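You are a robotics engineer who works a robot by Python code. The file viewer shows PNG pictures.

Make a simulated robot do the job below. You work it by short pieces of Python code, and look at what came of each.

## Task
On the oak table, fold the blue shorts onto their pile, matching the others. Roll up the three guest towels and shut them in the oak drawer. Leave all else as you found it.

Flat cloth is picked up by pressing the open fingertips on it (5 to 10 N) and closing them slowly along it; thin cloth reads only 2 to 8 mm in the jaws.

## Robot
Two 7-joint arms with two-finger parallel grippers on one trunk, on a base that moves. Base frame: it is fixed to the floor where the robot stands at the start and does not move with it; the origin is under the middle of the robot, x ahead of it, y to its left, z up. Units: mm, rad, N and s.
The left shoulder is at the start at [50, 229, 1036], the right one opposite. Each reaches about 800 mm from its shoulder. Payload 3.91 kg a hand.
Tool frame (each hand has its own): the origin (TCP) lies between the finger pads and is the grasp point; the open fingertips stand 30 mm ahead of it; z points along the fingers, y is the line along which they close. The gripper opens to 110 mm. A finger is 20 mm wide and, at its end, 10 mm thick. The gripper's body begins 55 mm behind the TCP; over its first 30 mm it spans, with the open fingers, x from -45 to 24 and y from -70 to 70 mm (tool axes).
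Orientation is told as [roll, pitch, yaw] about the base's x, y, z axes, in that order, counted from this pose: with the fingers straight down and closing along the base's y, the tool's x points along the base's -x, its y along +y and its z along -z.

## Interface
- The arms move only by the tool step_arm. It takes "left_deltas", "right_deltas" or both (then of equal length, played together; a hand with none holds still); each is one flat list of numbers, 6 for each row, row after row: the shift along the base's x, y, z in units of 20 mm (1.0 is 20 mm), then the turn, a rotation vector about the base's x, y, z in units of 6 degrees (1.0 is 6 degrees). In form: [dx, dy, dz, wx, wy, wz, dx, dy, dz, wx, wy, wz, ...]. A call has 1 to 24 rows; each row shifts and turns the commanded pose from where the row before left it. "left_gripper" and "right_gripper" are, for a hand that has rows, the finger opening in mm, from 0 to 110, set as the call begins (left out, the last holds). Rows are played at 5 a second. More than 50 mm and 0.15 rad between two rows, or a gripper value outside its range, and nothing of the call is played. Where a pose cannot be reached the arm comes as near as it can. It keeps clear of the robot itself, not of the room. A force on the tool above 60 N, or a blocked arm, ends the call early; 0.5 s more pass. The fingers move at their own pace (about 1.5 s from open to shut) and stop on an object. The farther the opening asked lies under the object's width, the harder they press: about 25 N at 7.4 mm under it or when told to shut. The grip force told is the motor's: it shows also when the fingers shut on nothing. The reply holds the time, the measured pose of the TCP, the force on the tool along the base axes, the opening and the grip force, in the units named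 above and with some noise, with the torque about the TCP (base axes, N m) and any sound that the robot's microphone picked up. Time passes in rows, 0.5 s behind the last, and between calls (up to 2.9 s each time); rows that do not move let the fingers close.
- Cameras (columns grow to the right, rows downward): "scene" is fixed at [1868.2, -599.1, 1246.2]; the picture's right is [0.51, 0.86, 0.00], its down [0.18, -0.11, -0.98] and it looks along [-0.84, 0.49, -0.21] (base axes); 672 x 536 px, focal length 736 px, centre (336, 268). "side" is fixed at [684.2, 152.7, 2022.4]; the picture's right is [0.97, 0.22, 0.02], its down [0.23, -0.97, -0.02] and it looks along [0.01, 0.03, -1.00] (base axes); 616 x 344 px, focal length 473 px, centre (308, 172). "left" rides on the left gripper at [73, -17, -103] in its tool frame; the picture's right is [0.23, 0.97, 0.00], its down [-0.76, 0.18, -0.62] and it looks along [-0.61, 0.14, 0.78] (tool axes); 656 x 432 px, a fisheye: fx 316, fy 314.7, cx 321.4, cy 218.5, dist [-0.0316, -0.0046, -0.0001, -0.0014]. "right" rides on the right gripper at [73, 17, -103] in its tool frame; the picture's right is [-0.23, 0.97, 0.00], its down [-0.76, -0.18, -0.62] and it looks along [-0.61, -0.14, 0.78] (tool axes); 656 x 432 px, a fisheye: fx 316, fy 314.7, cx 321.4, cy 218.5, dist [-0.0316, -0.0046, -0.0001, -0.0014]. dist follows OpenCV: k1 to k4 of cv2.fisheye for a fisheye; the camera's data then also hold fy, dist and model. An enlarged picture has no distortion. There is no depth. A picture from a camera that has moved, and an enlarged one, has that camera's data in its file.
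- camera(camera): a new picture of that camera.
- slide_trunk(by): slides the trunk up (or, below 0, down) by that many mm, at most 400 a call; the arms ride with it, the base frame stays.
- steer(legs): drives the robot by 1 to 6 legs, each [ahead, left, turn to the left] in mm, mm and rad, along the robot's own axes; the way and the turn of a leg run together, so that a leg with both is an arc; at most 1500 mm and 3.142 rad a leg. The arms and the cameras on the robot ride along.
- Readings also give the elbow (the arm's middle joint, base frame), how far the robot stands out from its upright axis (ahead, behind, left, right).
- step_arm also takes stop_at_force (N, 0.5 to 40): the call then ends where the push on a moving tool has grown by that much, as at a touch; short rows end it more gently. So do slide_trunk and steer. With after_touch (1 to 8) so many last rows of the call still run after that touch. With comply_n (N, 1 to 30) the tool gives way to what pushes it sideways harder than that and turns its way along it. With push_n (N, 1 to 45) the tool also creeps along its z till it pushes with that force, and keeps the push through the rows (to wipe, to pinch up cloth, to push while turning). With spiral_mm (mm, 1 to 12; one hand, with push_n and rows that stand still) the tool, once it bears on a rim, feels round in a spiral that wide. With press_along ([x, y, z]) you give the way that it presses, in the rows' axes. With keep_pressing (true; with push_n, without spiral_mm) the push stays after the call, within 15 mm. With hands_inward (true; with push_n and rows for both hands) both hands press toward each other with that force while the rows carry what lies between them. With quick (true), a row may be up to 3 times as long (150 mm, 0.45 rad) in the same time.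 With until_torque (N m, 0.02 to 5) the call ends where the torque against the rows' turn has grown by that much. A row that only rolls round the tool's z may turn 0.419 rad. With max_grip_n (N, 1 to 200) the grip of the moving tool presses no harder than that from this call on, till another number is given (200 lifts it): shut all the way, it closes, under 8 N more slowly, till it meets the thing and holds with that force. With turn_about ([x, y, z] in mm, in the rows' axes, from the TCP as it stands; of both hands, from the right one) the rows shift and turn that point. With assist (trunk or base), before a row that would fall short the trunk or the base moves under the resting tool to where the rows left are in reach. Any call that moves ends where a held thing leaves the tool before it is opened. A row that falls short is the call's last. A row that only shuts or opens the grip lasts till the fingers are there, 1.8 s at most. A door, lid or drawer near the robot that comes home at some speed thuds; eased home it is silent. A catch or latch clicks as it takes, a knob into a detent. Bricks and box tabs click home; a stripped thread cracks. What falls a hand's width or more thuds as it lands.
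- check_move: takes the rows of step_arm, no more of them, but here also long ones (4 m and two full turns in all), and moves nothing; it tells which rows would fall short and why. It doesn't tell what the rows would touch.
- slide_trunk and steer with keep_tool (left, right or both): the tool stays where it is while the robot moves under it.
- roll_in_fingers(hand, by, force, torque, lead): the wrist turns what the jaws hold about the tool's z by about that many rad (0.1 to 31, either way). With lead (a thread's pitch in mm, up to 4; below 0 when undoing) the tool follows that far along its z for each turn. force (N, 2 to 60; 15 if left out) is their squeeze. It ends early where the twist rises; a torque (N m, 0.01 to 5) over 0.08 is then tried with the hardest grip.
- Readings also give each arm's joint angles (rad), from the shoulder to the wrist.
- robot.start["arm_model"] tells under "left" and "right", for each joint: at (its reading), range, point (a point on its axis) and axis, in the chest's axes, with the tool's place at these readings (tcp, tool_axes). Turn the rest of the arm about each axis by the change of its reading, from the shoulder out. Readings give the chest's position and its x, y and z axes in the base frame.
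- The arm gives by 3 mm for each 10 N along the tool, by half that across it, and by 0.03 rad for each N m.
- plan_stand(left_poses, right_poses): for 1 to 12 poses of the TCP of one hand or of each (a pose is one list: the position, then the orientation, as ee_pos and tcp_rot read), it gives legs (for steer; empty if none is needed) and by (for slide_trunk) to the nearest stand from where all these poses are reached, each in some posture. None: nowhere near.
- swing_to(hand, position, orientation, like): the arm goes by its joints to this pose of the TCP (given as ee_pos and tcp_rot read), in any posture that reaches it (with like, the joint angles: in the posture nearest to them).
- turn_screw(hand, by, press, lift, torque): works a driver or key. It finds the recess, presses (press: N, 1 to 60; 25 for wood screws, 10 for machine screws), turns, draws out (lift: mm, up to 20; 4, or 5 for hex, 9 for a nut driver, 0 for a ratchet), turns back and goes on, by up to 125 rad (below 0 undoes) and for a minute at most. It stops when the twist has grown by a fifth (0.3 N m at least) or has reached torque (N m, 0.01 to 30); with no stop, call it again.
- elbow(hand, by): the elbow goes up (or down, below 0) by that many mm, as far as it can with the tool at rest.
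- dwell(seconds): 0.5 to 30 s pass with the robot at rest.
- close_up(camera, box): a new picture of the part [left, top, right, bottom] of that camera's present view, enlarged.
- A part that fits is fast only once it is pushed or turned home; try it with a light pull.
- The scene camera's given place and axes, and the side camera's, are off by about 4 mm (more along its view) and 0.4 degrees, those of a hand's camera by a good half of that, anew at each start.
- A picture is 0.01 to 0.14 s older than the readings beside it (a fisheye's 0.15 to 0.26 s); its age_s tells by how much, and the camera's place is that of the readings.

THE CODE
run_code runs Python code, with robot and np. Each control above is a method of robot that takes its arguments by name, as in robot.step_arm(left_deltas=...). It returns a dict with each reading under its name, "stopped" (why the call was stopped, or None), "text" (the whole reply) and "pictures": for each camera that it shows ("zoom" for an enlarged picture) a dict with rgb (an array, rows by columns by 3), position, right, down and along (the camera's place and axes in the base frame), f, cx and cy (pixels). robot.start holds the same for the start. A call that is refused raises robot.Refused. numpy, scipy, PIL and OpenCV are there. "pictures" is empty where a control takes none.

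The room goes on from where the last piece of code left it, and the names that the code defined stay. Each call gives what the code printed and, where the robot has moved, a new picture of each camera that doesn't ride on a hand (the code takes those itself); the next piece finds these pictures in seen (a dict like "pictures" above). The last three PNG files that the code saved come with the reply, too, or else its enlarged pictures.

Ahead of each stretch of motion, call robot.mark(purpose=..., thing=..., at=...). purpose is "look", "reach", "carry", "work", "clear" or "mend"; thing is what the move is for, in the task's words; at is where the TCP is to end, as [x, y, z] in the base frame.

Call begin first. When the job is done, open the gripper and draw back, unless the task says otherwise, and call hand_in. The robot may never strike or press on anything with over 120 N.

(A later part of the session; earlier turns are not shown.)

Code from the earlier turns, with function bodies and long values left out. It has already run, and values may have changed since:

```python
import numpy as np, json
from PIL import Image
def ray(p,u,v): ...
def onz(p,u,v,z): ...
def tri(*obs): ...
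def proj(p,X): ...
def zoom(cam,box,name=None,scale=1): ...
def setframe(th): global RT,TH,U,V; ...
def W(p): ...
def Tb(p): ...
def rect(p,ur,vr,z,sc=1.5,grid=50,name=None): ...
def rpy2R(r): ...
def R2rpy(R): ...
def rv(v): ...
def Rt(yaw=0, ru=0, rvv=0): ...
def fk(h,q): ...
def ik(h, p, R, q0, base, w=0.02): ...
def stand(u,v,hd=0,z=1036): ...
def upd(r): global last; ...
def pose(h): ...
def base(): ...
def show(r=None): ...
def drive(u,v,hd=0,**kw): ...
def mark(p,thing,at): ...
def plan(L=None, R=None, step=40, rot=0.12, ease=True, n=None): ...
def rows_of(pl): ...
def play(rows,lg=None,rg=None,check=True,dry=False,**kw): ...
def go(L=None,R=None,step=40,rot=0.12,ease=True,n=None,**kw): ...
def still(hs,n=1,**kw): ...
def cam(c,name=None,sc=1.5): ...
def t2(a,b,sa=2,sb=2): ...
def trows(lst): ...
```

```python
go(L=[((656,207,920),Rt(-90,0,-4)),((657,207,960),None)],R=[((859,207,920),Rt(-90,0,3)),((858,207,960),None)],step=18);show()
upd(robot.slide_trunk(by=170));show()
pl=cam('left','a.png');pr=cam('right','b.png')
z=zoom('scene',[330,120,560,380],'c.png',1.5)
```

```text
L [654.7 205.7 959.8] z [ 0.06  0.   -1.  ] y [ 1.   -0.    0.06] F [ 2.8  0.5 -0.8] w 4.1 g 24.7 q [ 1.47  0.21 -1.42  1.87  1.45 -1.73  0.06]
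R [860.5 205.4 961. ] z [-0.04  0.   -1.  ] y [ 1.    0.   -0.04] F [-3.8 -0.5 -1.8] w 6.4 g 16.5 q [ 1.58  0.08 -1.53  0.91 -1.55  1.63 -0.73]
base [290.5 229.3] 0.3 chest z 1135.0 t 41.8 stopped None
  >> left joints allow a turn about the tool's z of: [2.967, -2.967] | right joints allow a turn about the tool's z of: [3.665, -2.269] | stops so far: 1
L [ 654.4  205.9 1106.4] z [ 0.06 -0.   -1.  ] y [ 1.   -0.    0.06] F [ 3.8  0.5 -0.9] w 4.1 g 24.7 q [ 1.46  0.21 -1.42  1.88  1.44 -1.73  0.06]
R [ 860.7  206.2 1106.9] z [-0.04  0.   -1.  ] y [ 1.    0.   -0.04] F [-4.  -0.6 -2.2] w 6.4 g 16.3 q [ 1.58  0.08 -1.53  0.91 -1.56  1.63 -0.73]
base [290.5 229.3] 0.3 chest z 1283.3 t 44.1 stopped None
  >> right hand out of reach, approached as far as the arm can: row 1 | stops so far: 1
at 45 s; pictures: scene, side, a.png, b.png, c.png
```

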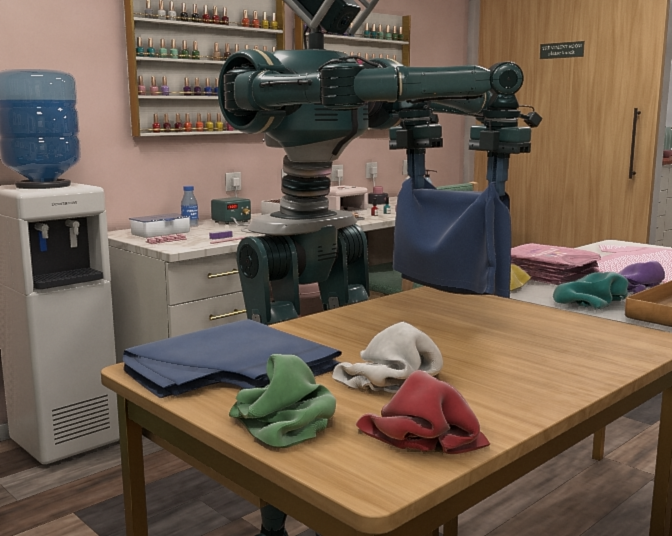

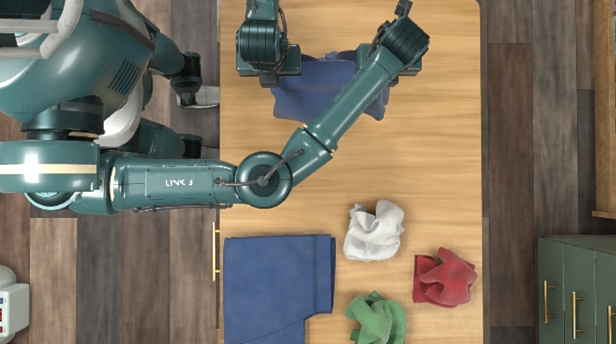

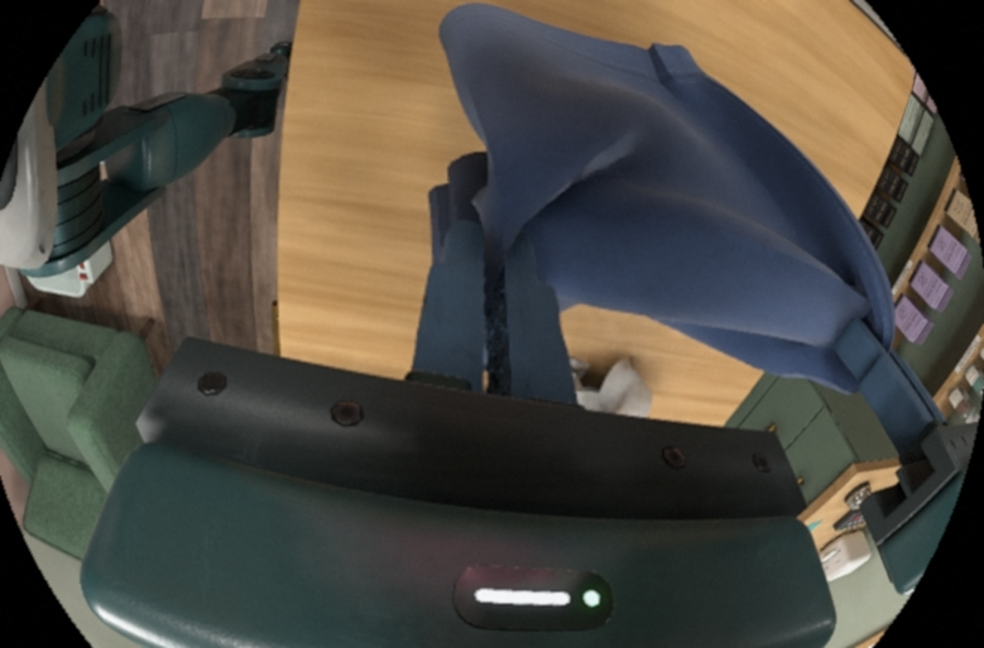

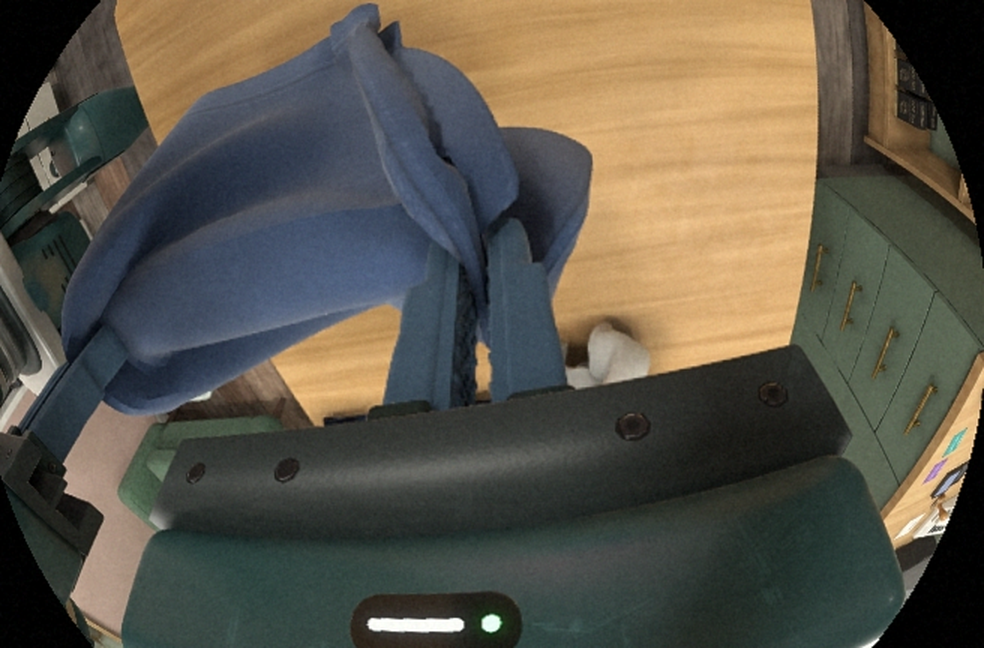

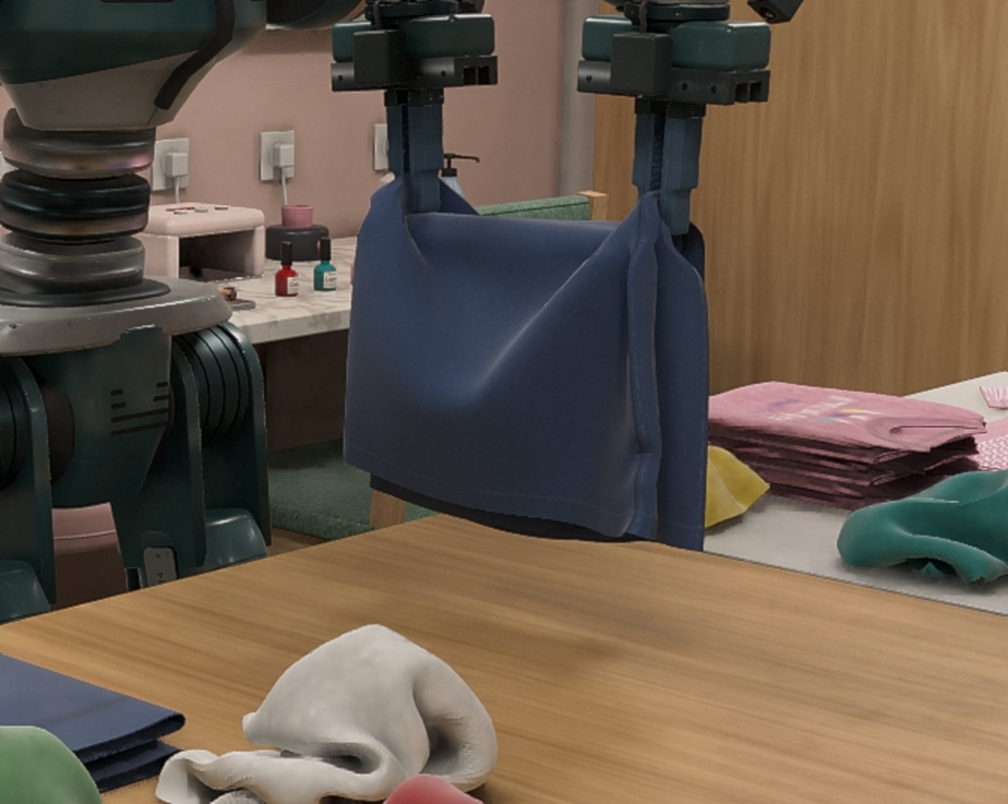

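```python
pL,RL=pose('left');pR,RR=pose('right');c0=(pL+pR)/2;half=np.linalg.norm(pR-pL)/2-0.8
Ls=[];Rs=[]
for f in(0.25,0.5,0.75,1.0):
    a=np.radians(-88.5*f);c=c0+(np.array([835,206,1180])-c0)*np.array([f**2,f,f**0.7]);d=np.array([np.cos(a),np.sin(a),0])*half
    Ls.append((c-d,rv([0,0,a])@RL));Rs.append((c+d,rv([0,0,a])@RR))
go(L=Ls,R=Rs,step=25,rot=0.11);show()
```

```text
L [ 830.4  306.9 1181. ] z [ 0.   -0.07 -1.  ] y [ 0.02 -1.    0.07] F [ 0.5 -3.8 -1.2] w 4.1 g 24.9 q [ 1.58  0.32 -1.29  1.26  1.53 -1.79 -2.2 ]
R [ 837.7  104.2 1181.2] z [ 0.01  0.04 -1.  ] y [ 0.02 -1.   -0.04] F [-2.1  2.9 -2.5] w 6.0 g 16.0 q [ 1.69  0.44 -1.47  1.29 -1.49  1.7   0.84]
base [290.5 229.3] 0.3 chest z 1283.3 t 51.7 stopped None
  >> left joints allow a turn about the tool's z of: [0.698, -5.236] | right joints allow a turn about the tool's z of: [2.094, -3.84] | stops so far: 1
at 52 s; pictures: scene, side
```

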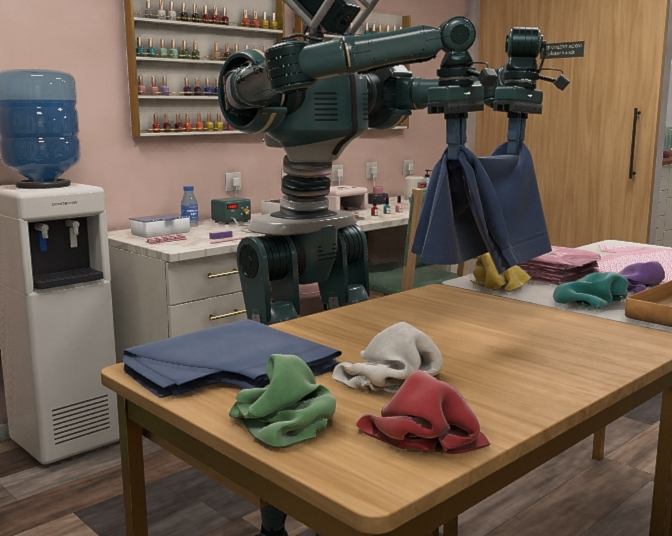

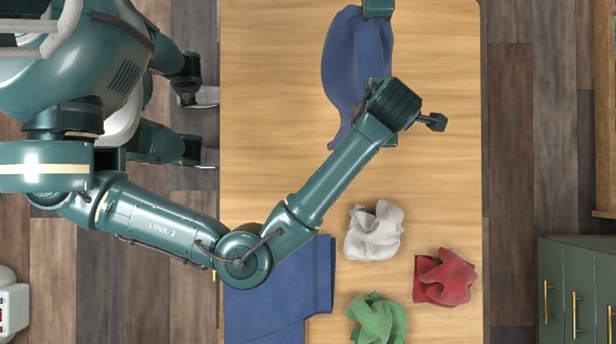

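```python
drive(215,-265);show()
zA=zoom('scene',[130,120,430,420],'a.png',1.8)
zB=zoom('side',[200,190,440,344],'b.png',1.6)
pl=cam('left','c.png');pr=cam('right')
```

```text
L [ 755.9 -187.4 1180.4] z [ 0.   -0.07 -1.  ] y [ 0.01 -1.    0.07] F [ 0.9 -3.3 -1.1] w 4.1 g 24.9 q [ 1.59  0.32 -1.31  1.25  1.55 -1.78 -2.2 ]
R [ 761.1 -390.1 1181.6] z [ 0.01  0.04 -1.  ] y [ 0.02 -1.   -0.04] F [-2.   3.3 -2.5] w 6.0 g 15.7 q [ 1.69  0.44 -1.47  1.29 -1.48  1.7   0.84]
base [ 217.2 -265.2] -0.3 chest z 1282.3 t 59.7 stopped None
  >> stops so far: 1
at 61 s; pictures: scene, side, a.png, b.png, c.png
```

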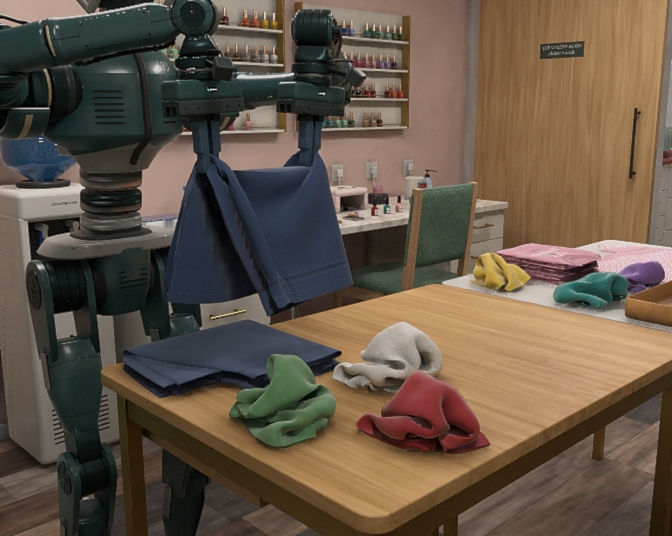

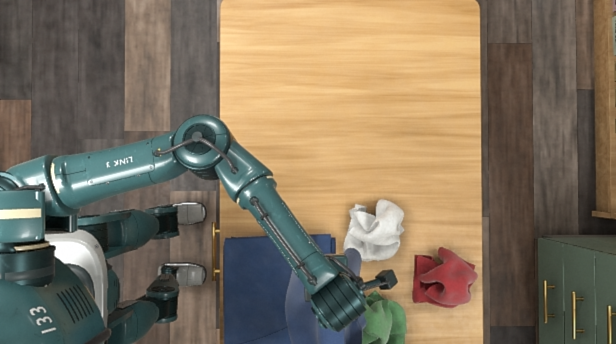

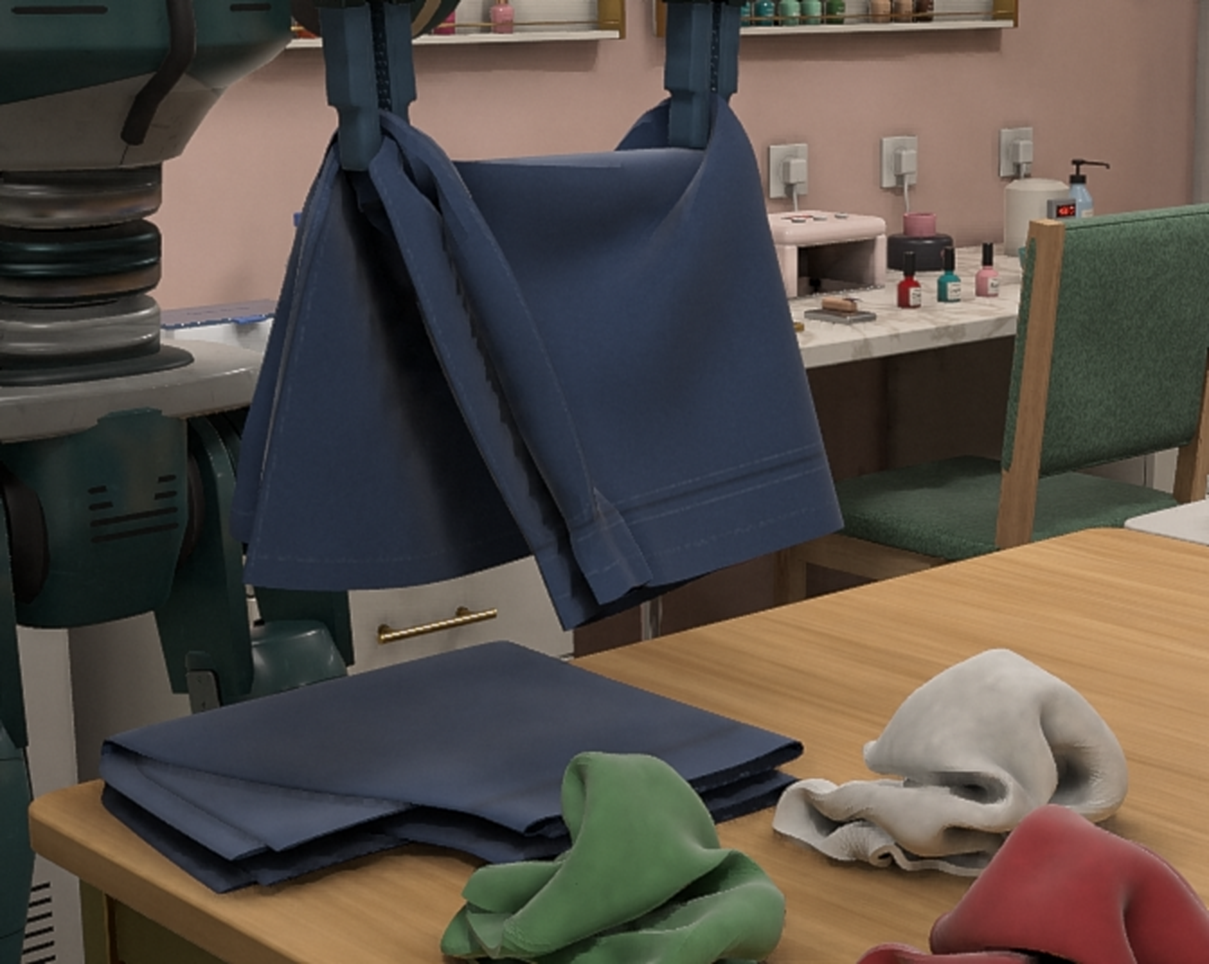

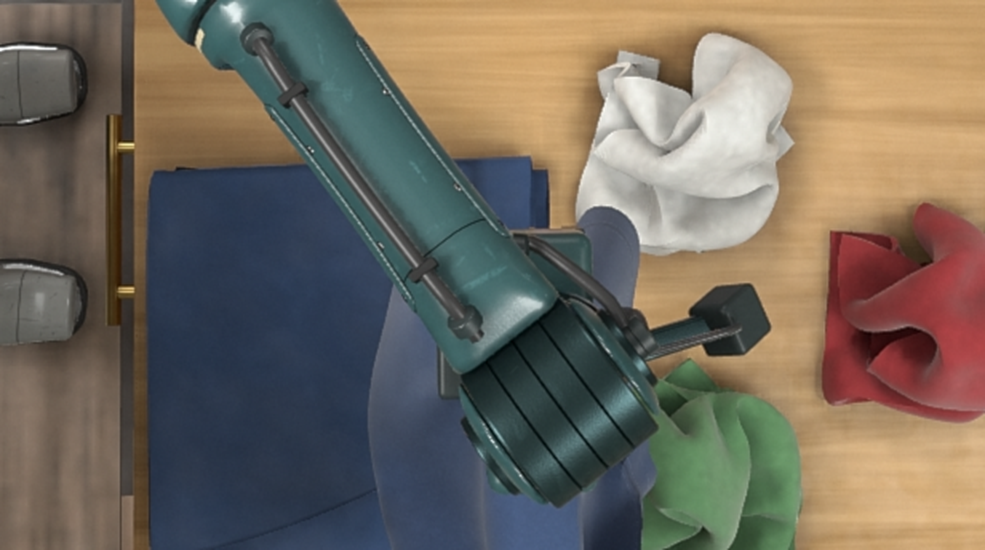

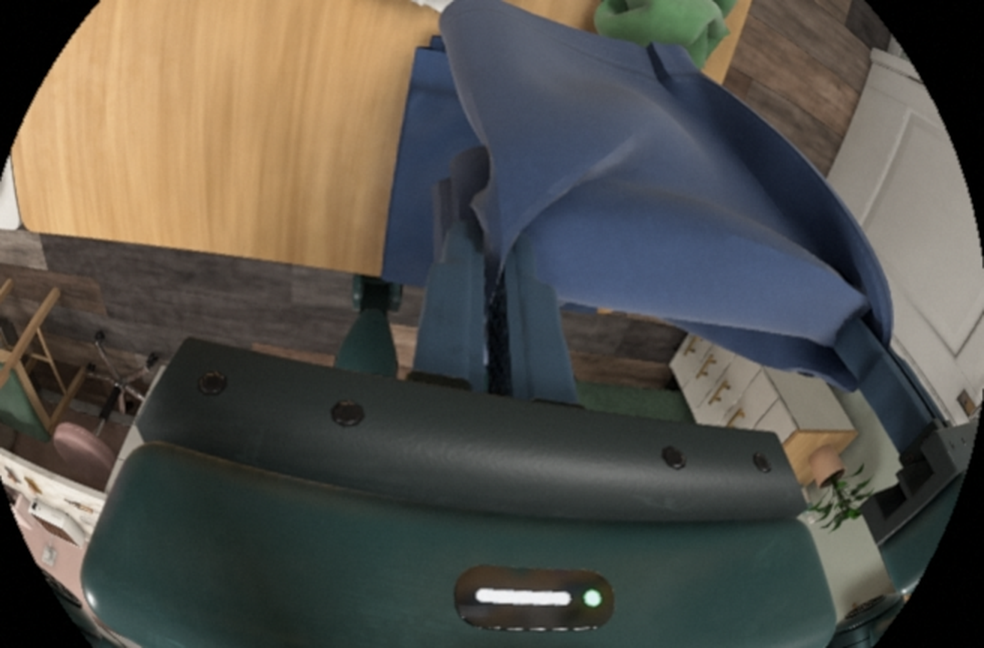

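```python
pL,RL=pose('left');pR,RR=pose('right')
tipL0=pL+30*(RT.T@RL)[:,2];tipR0=pR+30*(RT.T@RR)[:,2];print(tipL0,tipR0)
def tiltR(R,deg): return RT@rv([0,np.radians(deg),0])@RT.T@R
def at_tip(tip,R): return (np.array(tip,float)-30*(RT.T@R)[:,2],R)
def lay(pts,dv=0):
    return dict(L=[at_tip((u-2.5,tipL0[1]+dv,z),tiltR(RL,-t)) for u,z,t in pts],R=[at_tip((u+2.5,tipR0[1]+dv,z),tiltR(RR,-t)) for u,z,t in pts])
go(**lay([(765,1115,20),(768,1075,35)],2),step=18,rot=0.09);show()
zA=zoom('scene',[130,150,430,420],'a.png',1.8)
zB=zoom('side',[200,190,440,344],'b.png',1.6)
pl=cam('left','c.png');pr=cam('right')
```

```text
[ 755.92 -189.38 1150.47] [ 761.35 -388.76 1151.63]
L [ 747.  -186.9 1100. ] z [ 0.57 -0.07 -0.82] y [-0.03 -1.    0.06] F [ 0.3 -2.  -1.3] w 4.1 g 25.1 q [ 1.42  0.55 -1.47  1.85  0.88 -1.39 -1.83]
R [ 752.2 -388.  1100. ] z [ 0.58  0.05 -0.81] y [ 0.04 -1.   -0.03] F [-0.6  1.  -1.7] w 6.0 g 15.8 q [ 1.53  0.67 -1.62  1.89 -2.2   1.27  1.29]
base [ 217.2 -265.5] -0.3 chest z 1282.4 t 63.1 stopped None
  >> left joints allow a turn about the tool's z of: [1.571, -5.934] | right joints allow a turn about the tool's z of: [2.443, -4.712] | stops so far: 1
at 64 s; pictures: scene, side, a.png, b.png, c.png
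```

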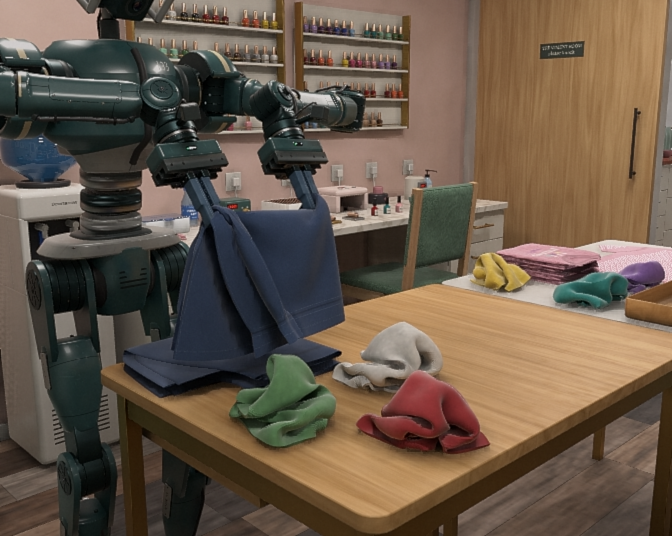

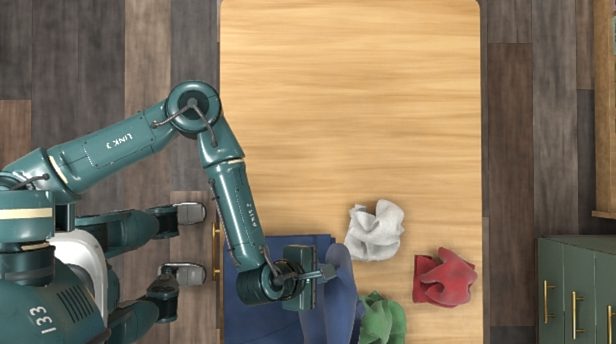

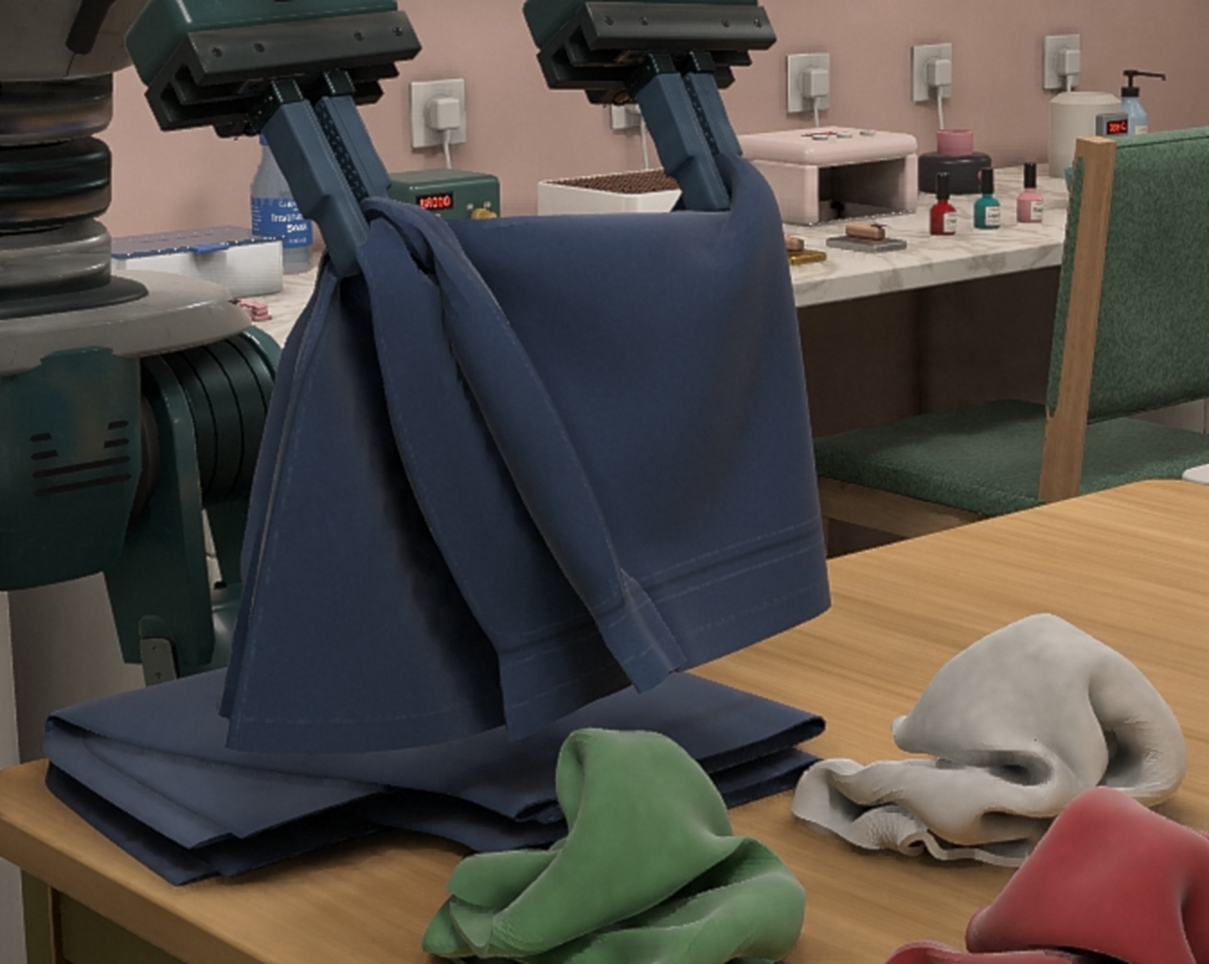

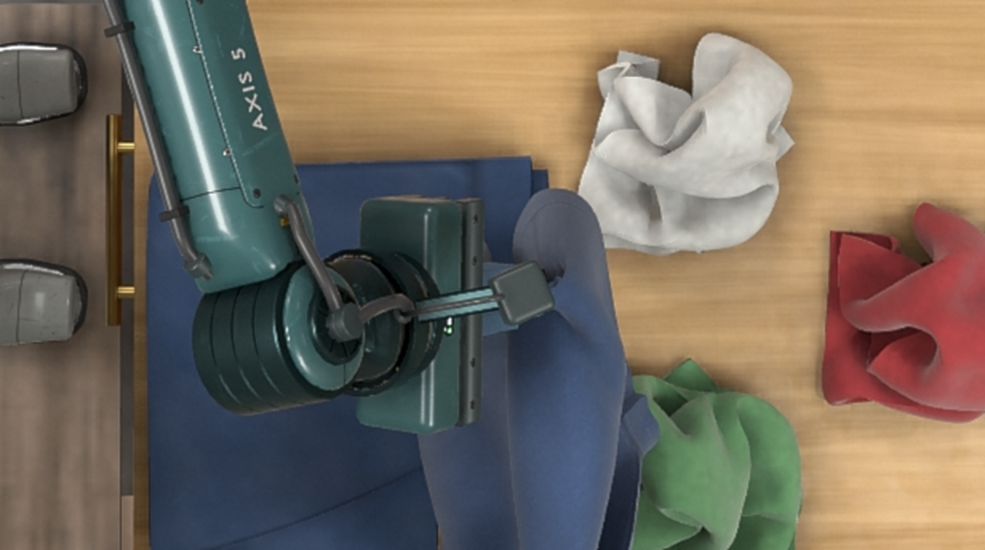

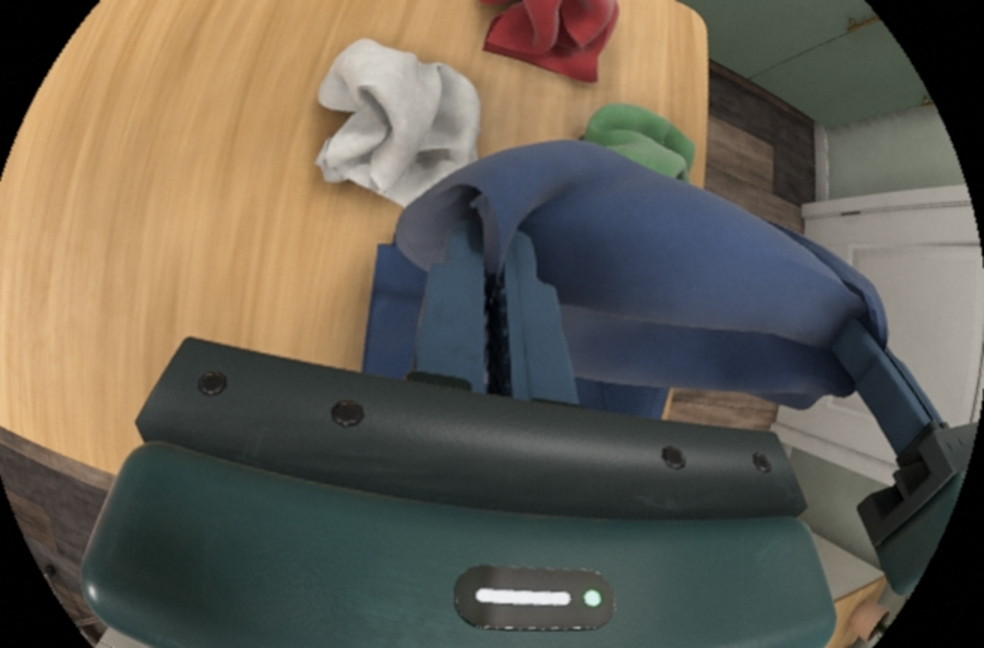

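```python
def onv(p,px,py,v):
    o,d=ray(p,px,py);o=Tb(o);d=Tb(d);return o+d*(v-o[1])/d[1]
for v in(-430,-450):print('hem corner',onv(zA,226/1.8,746/1.8,v))
print('hem mid',onv(zA,400/1.8,747/1.8,-320))
for v in(-140,-155):print('waist centre',onv(zA,829/1.8,608/1.8,v))
print('waist side',onv(zA,508/1.8,738/1.8,-350),onv(zA,640/1.8,692/1.8,-335))
print('tip R',onv(zA,345/1.8,276/1.8,-398),'tip L',onv(zA,710/1.8,210/1.8,-185))
print('bulge',Tb(onz(zB,420/1.6,440/1.6,860)),'centre edge',Tb(onz(zB,555/1.6,189/1.6,1050)),Tb(onz(zB,555/1.6,189/1.6,950)))
print('pile corner by L cam',Tb(onz(pl,378/1.5,244/1.5,824)))
Image.fromarray(pr['rgb']).resize((984,648)).save('a.png')
```

```text
hem corner [ 702.78 -430.    857.77]
hem corner [ 736.79 -450.    871.24]
hem mid [ 676.56 -320.    824.08]
waist centre [ 787.08 -140.    880.79]
waist centre [ 802.59 -155.    887.11]
waist side [ 803.23 -350.    867.68] [ 875.41 -335.    902.45]
tip R [ 762.53 -398.   1071.82] tip L [ 751.81 -185.   1078.75]
bulge [ 701.12 -323.96  860.  ] centre edge [ 778.88 -129.32 1050.  ] [ 786.89 -141.96  950.  ]
pile corner by L cam [ 782.58 -145.51  824.  ]
at 64 s; pictures: a.png
```

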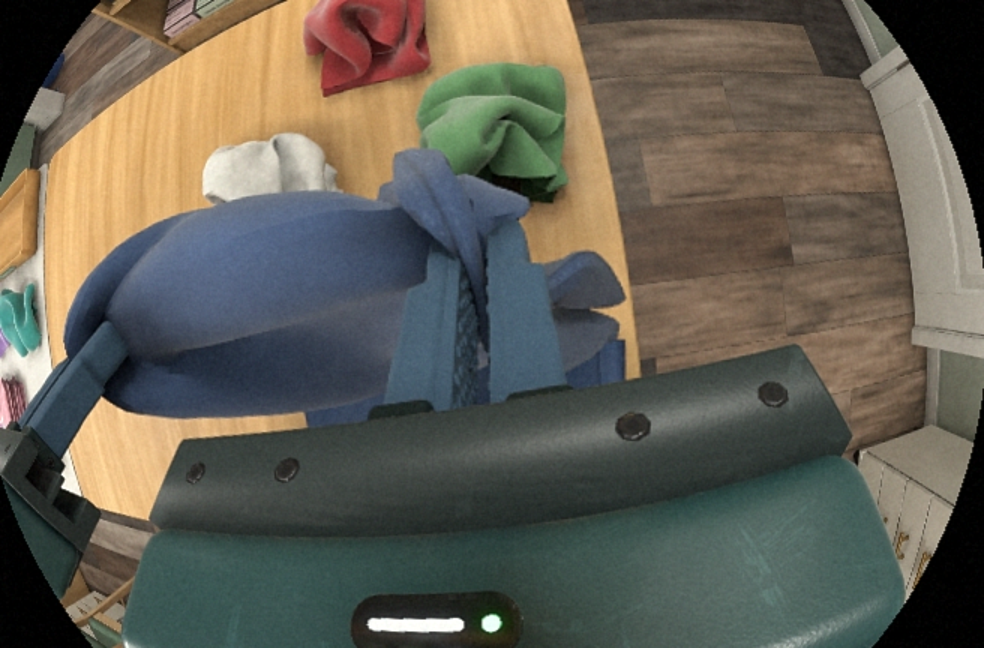

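```python
go(**lay([(760,1045,35),(725,1028,35),(660,1002,32)],2),step=14,rot=0.09);show()
zA=zoom('scene',[100,190,380,420],'a.png',1.8)
pl=cam('left','b.png');pr=cam('right','c.png')
```

```text
L [ 642.7 -185.3 1026.5] z [ 0.53 -0.07 -0.84] y [-0.03 -1.    0.06] F [ 0.6 -3.3 -0.7] w 4.1 g 25.0 q [ 1.26  0.61 -1.6   2.16  0.69 -1.47 -1.56]
R [ 646.4 -387.5 1027.2] z [ 0.54  0.04 -0.84] y [ 0.04 -1.   -0.02] F [-0.5  2.4 -2. ] w 6.0 g 15.6 q [ 1.39  0.74 -1.74  2.21 -2.43  1.36  1.57]
base [ 217.2 -265.5] -0.3 chest z 1282.2 t 69.1 stopped None
  >> left joints allow a turn about the tool's z of: [2.094, -4.712] | right joints allow a turn about the tool's z of: [2.094, -5.061] | stops so far: 1
at 69 s; pictures: scene, side, a.png, b.png, c.png
```

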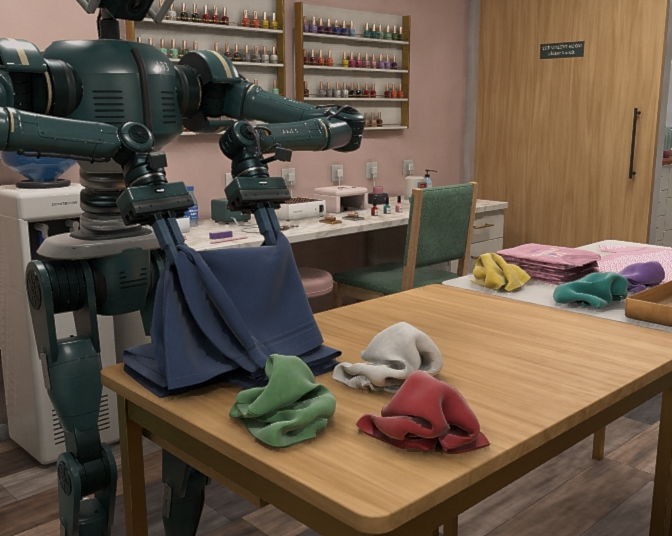

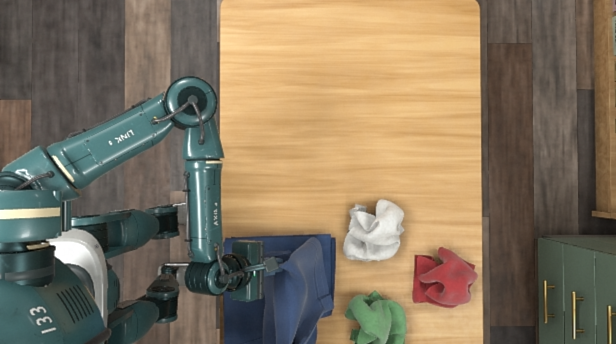

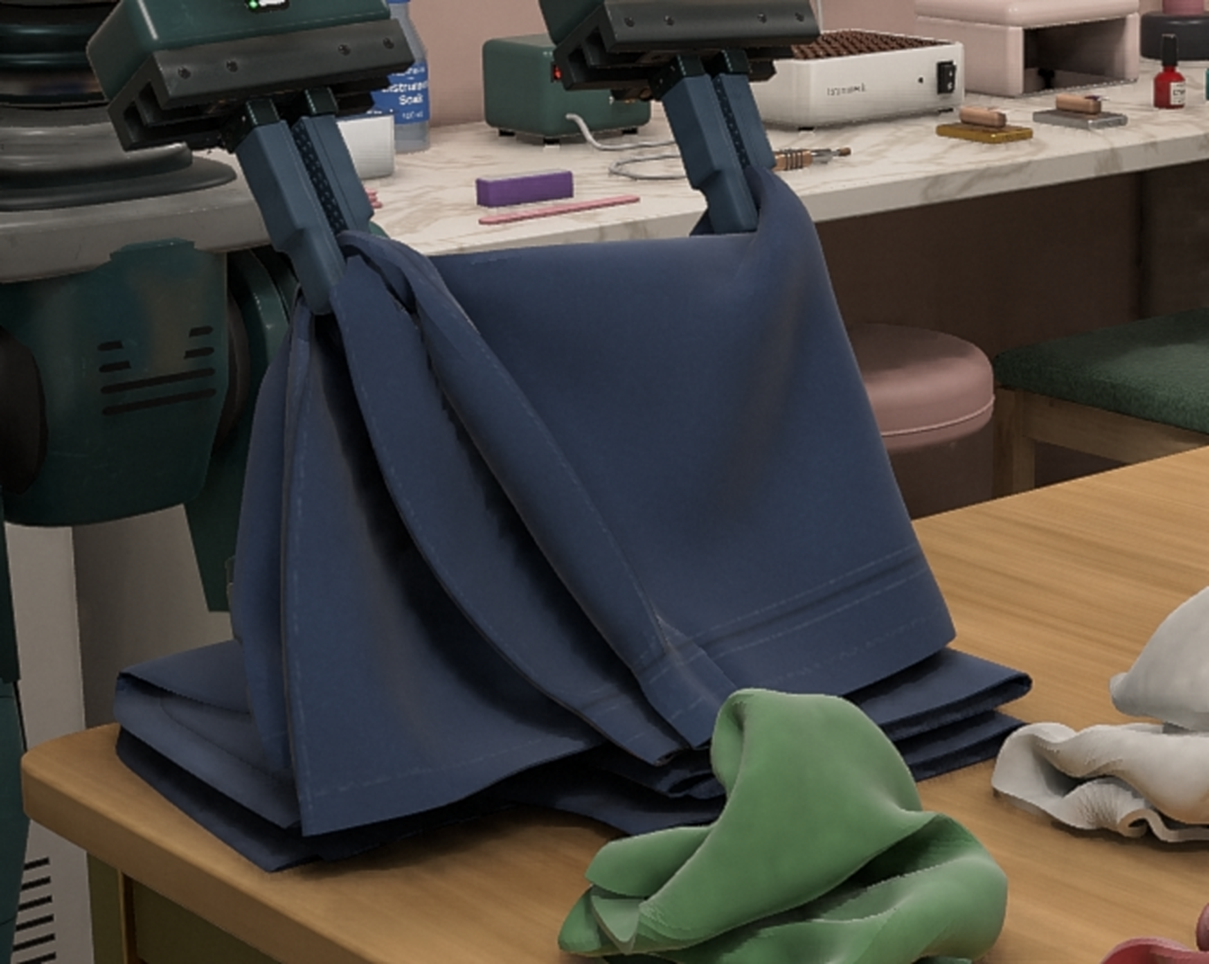

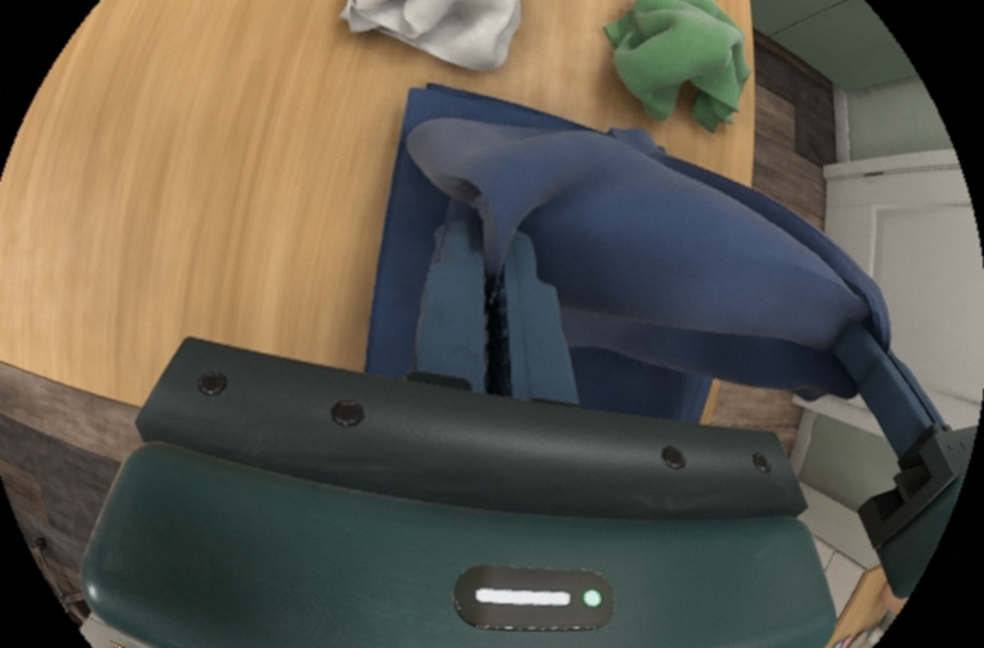

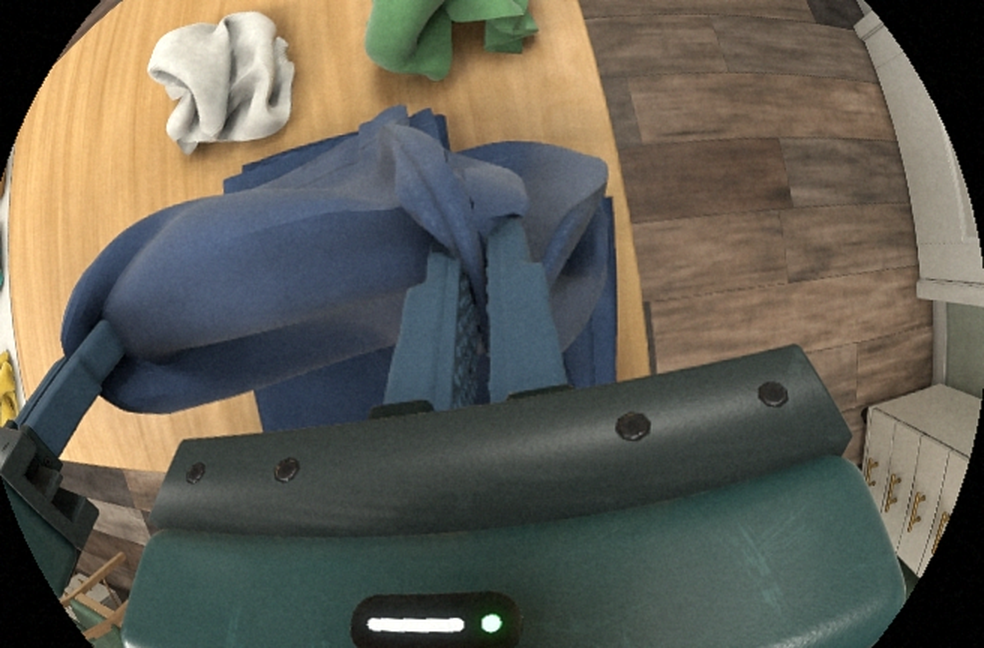

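```python
go(**lay([(605,968,27),(562,920,20),(538,880,14)],4),step=14,rot=0.09);show()
zA=zoom('scene',[100,230,380,420],'a.png',1.8)
pl=cam('left','b.png');pr=cam('right','c.png')
```

```text
L [ 528.7 -183.3  909.6] z [ 0.25 -0.07 -0.97] y [-0.01 -1.    0.07] F [ 1.1 -3.2 -0.2] w 4.1 g 24.7 q [ 1.02  0.61 -1.74  2.18  0.66 -1.41 -1.46]
R [ 533.2 -385.6  909.3] z [ 0.25  0.04 -0.97] y [ 0.03 -1.   -0.04] F [-0.8  2.1 -1. ] w 6.0 g 15.7 q [ 1.15  0.72 -1.88  2.22 -2.46  1.31  1.68]
base [ 217.2 -265.4] -0.3 chest z 1282.2 t 72.6 stopped None
  >> left joints allow a turn about the tool's z of: [2.269, -4.712] | right joints allow a turn about the tool's z of: [2.094, -5.236] | stops so far: 1
at 73 s; pictures: scene, side, a.png, b.png, c.png
```

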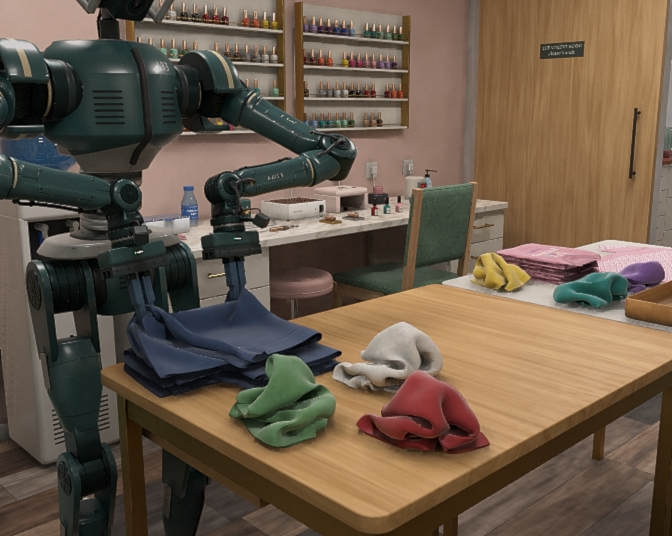

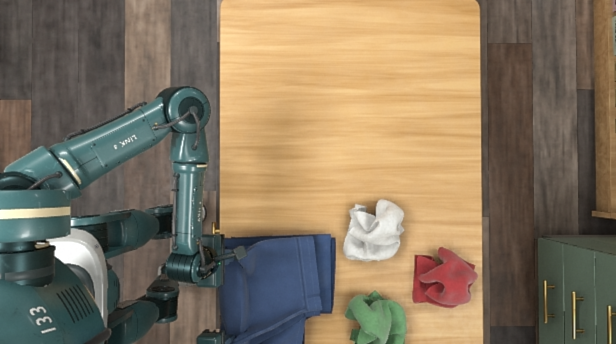

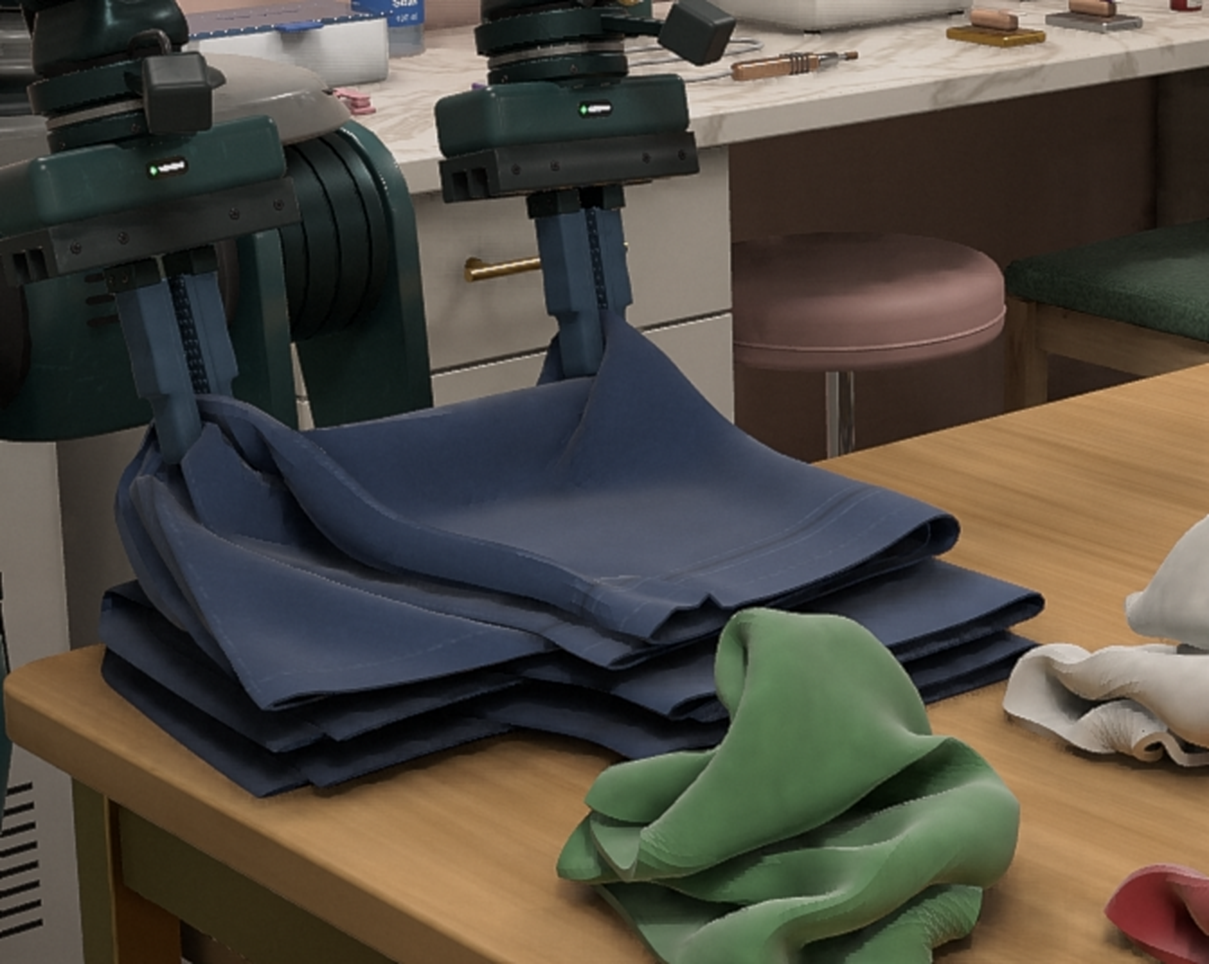

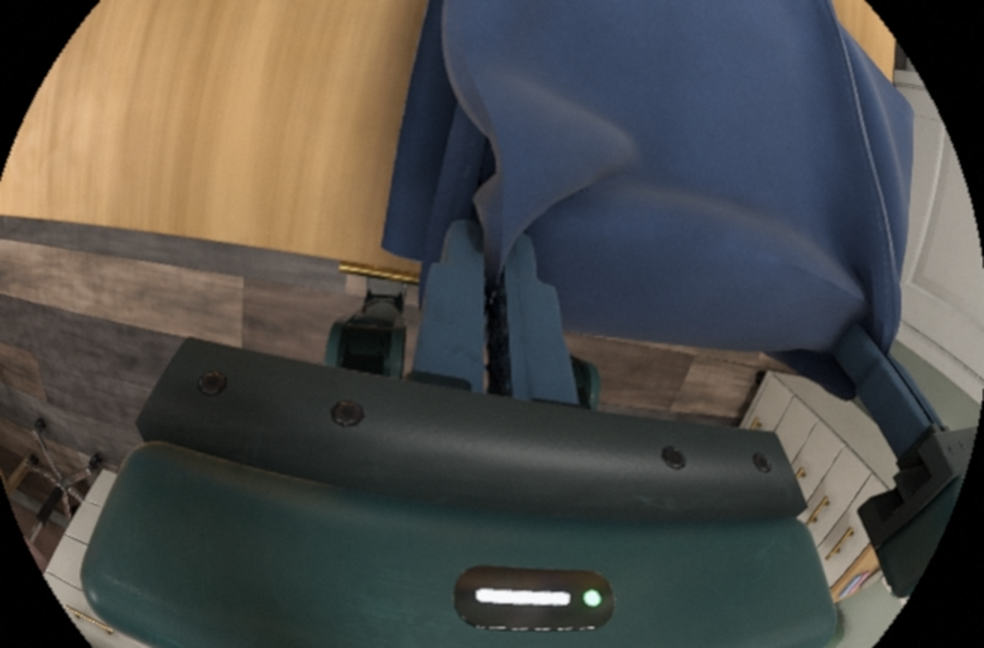

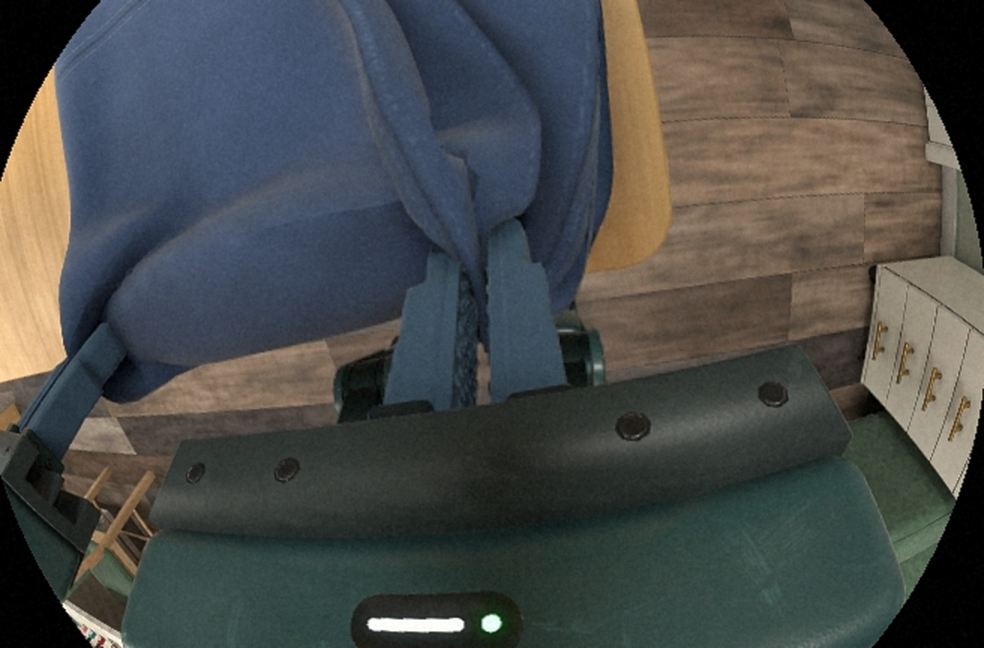

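```python
zB=zoom('side',[200,215,350,344],'b.png',1.8)
rect(zB,(470,830),(-410,-100),845,sc=3,grid=20,name='a.png')
print(Tb(onz(zA,262/1.8,708/1.8,830)),Tb(onz(zA,957/1.8,520/1.8,850)))
```

```text
[ 694.7  -450.67  830.  ] [ 747.51 -154.58  850.  ]
at 73 s; pictures: b.png, a.png
```

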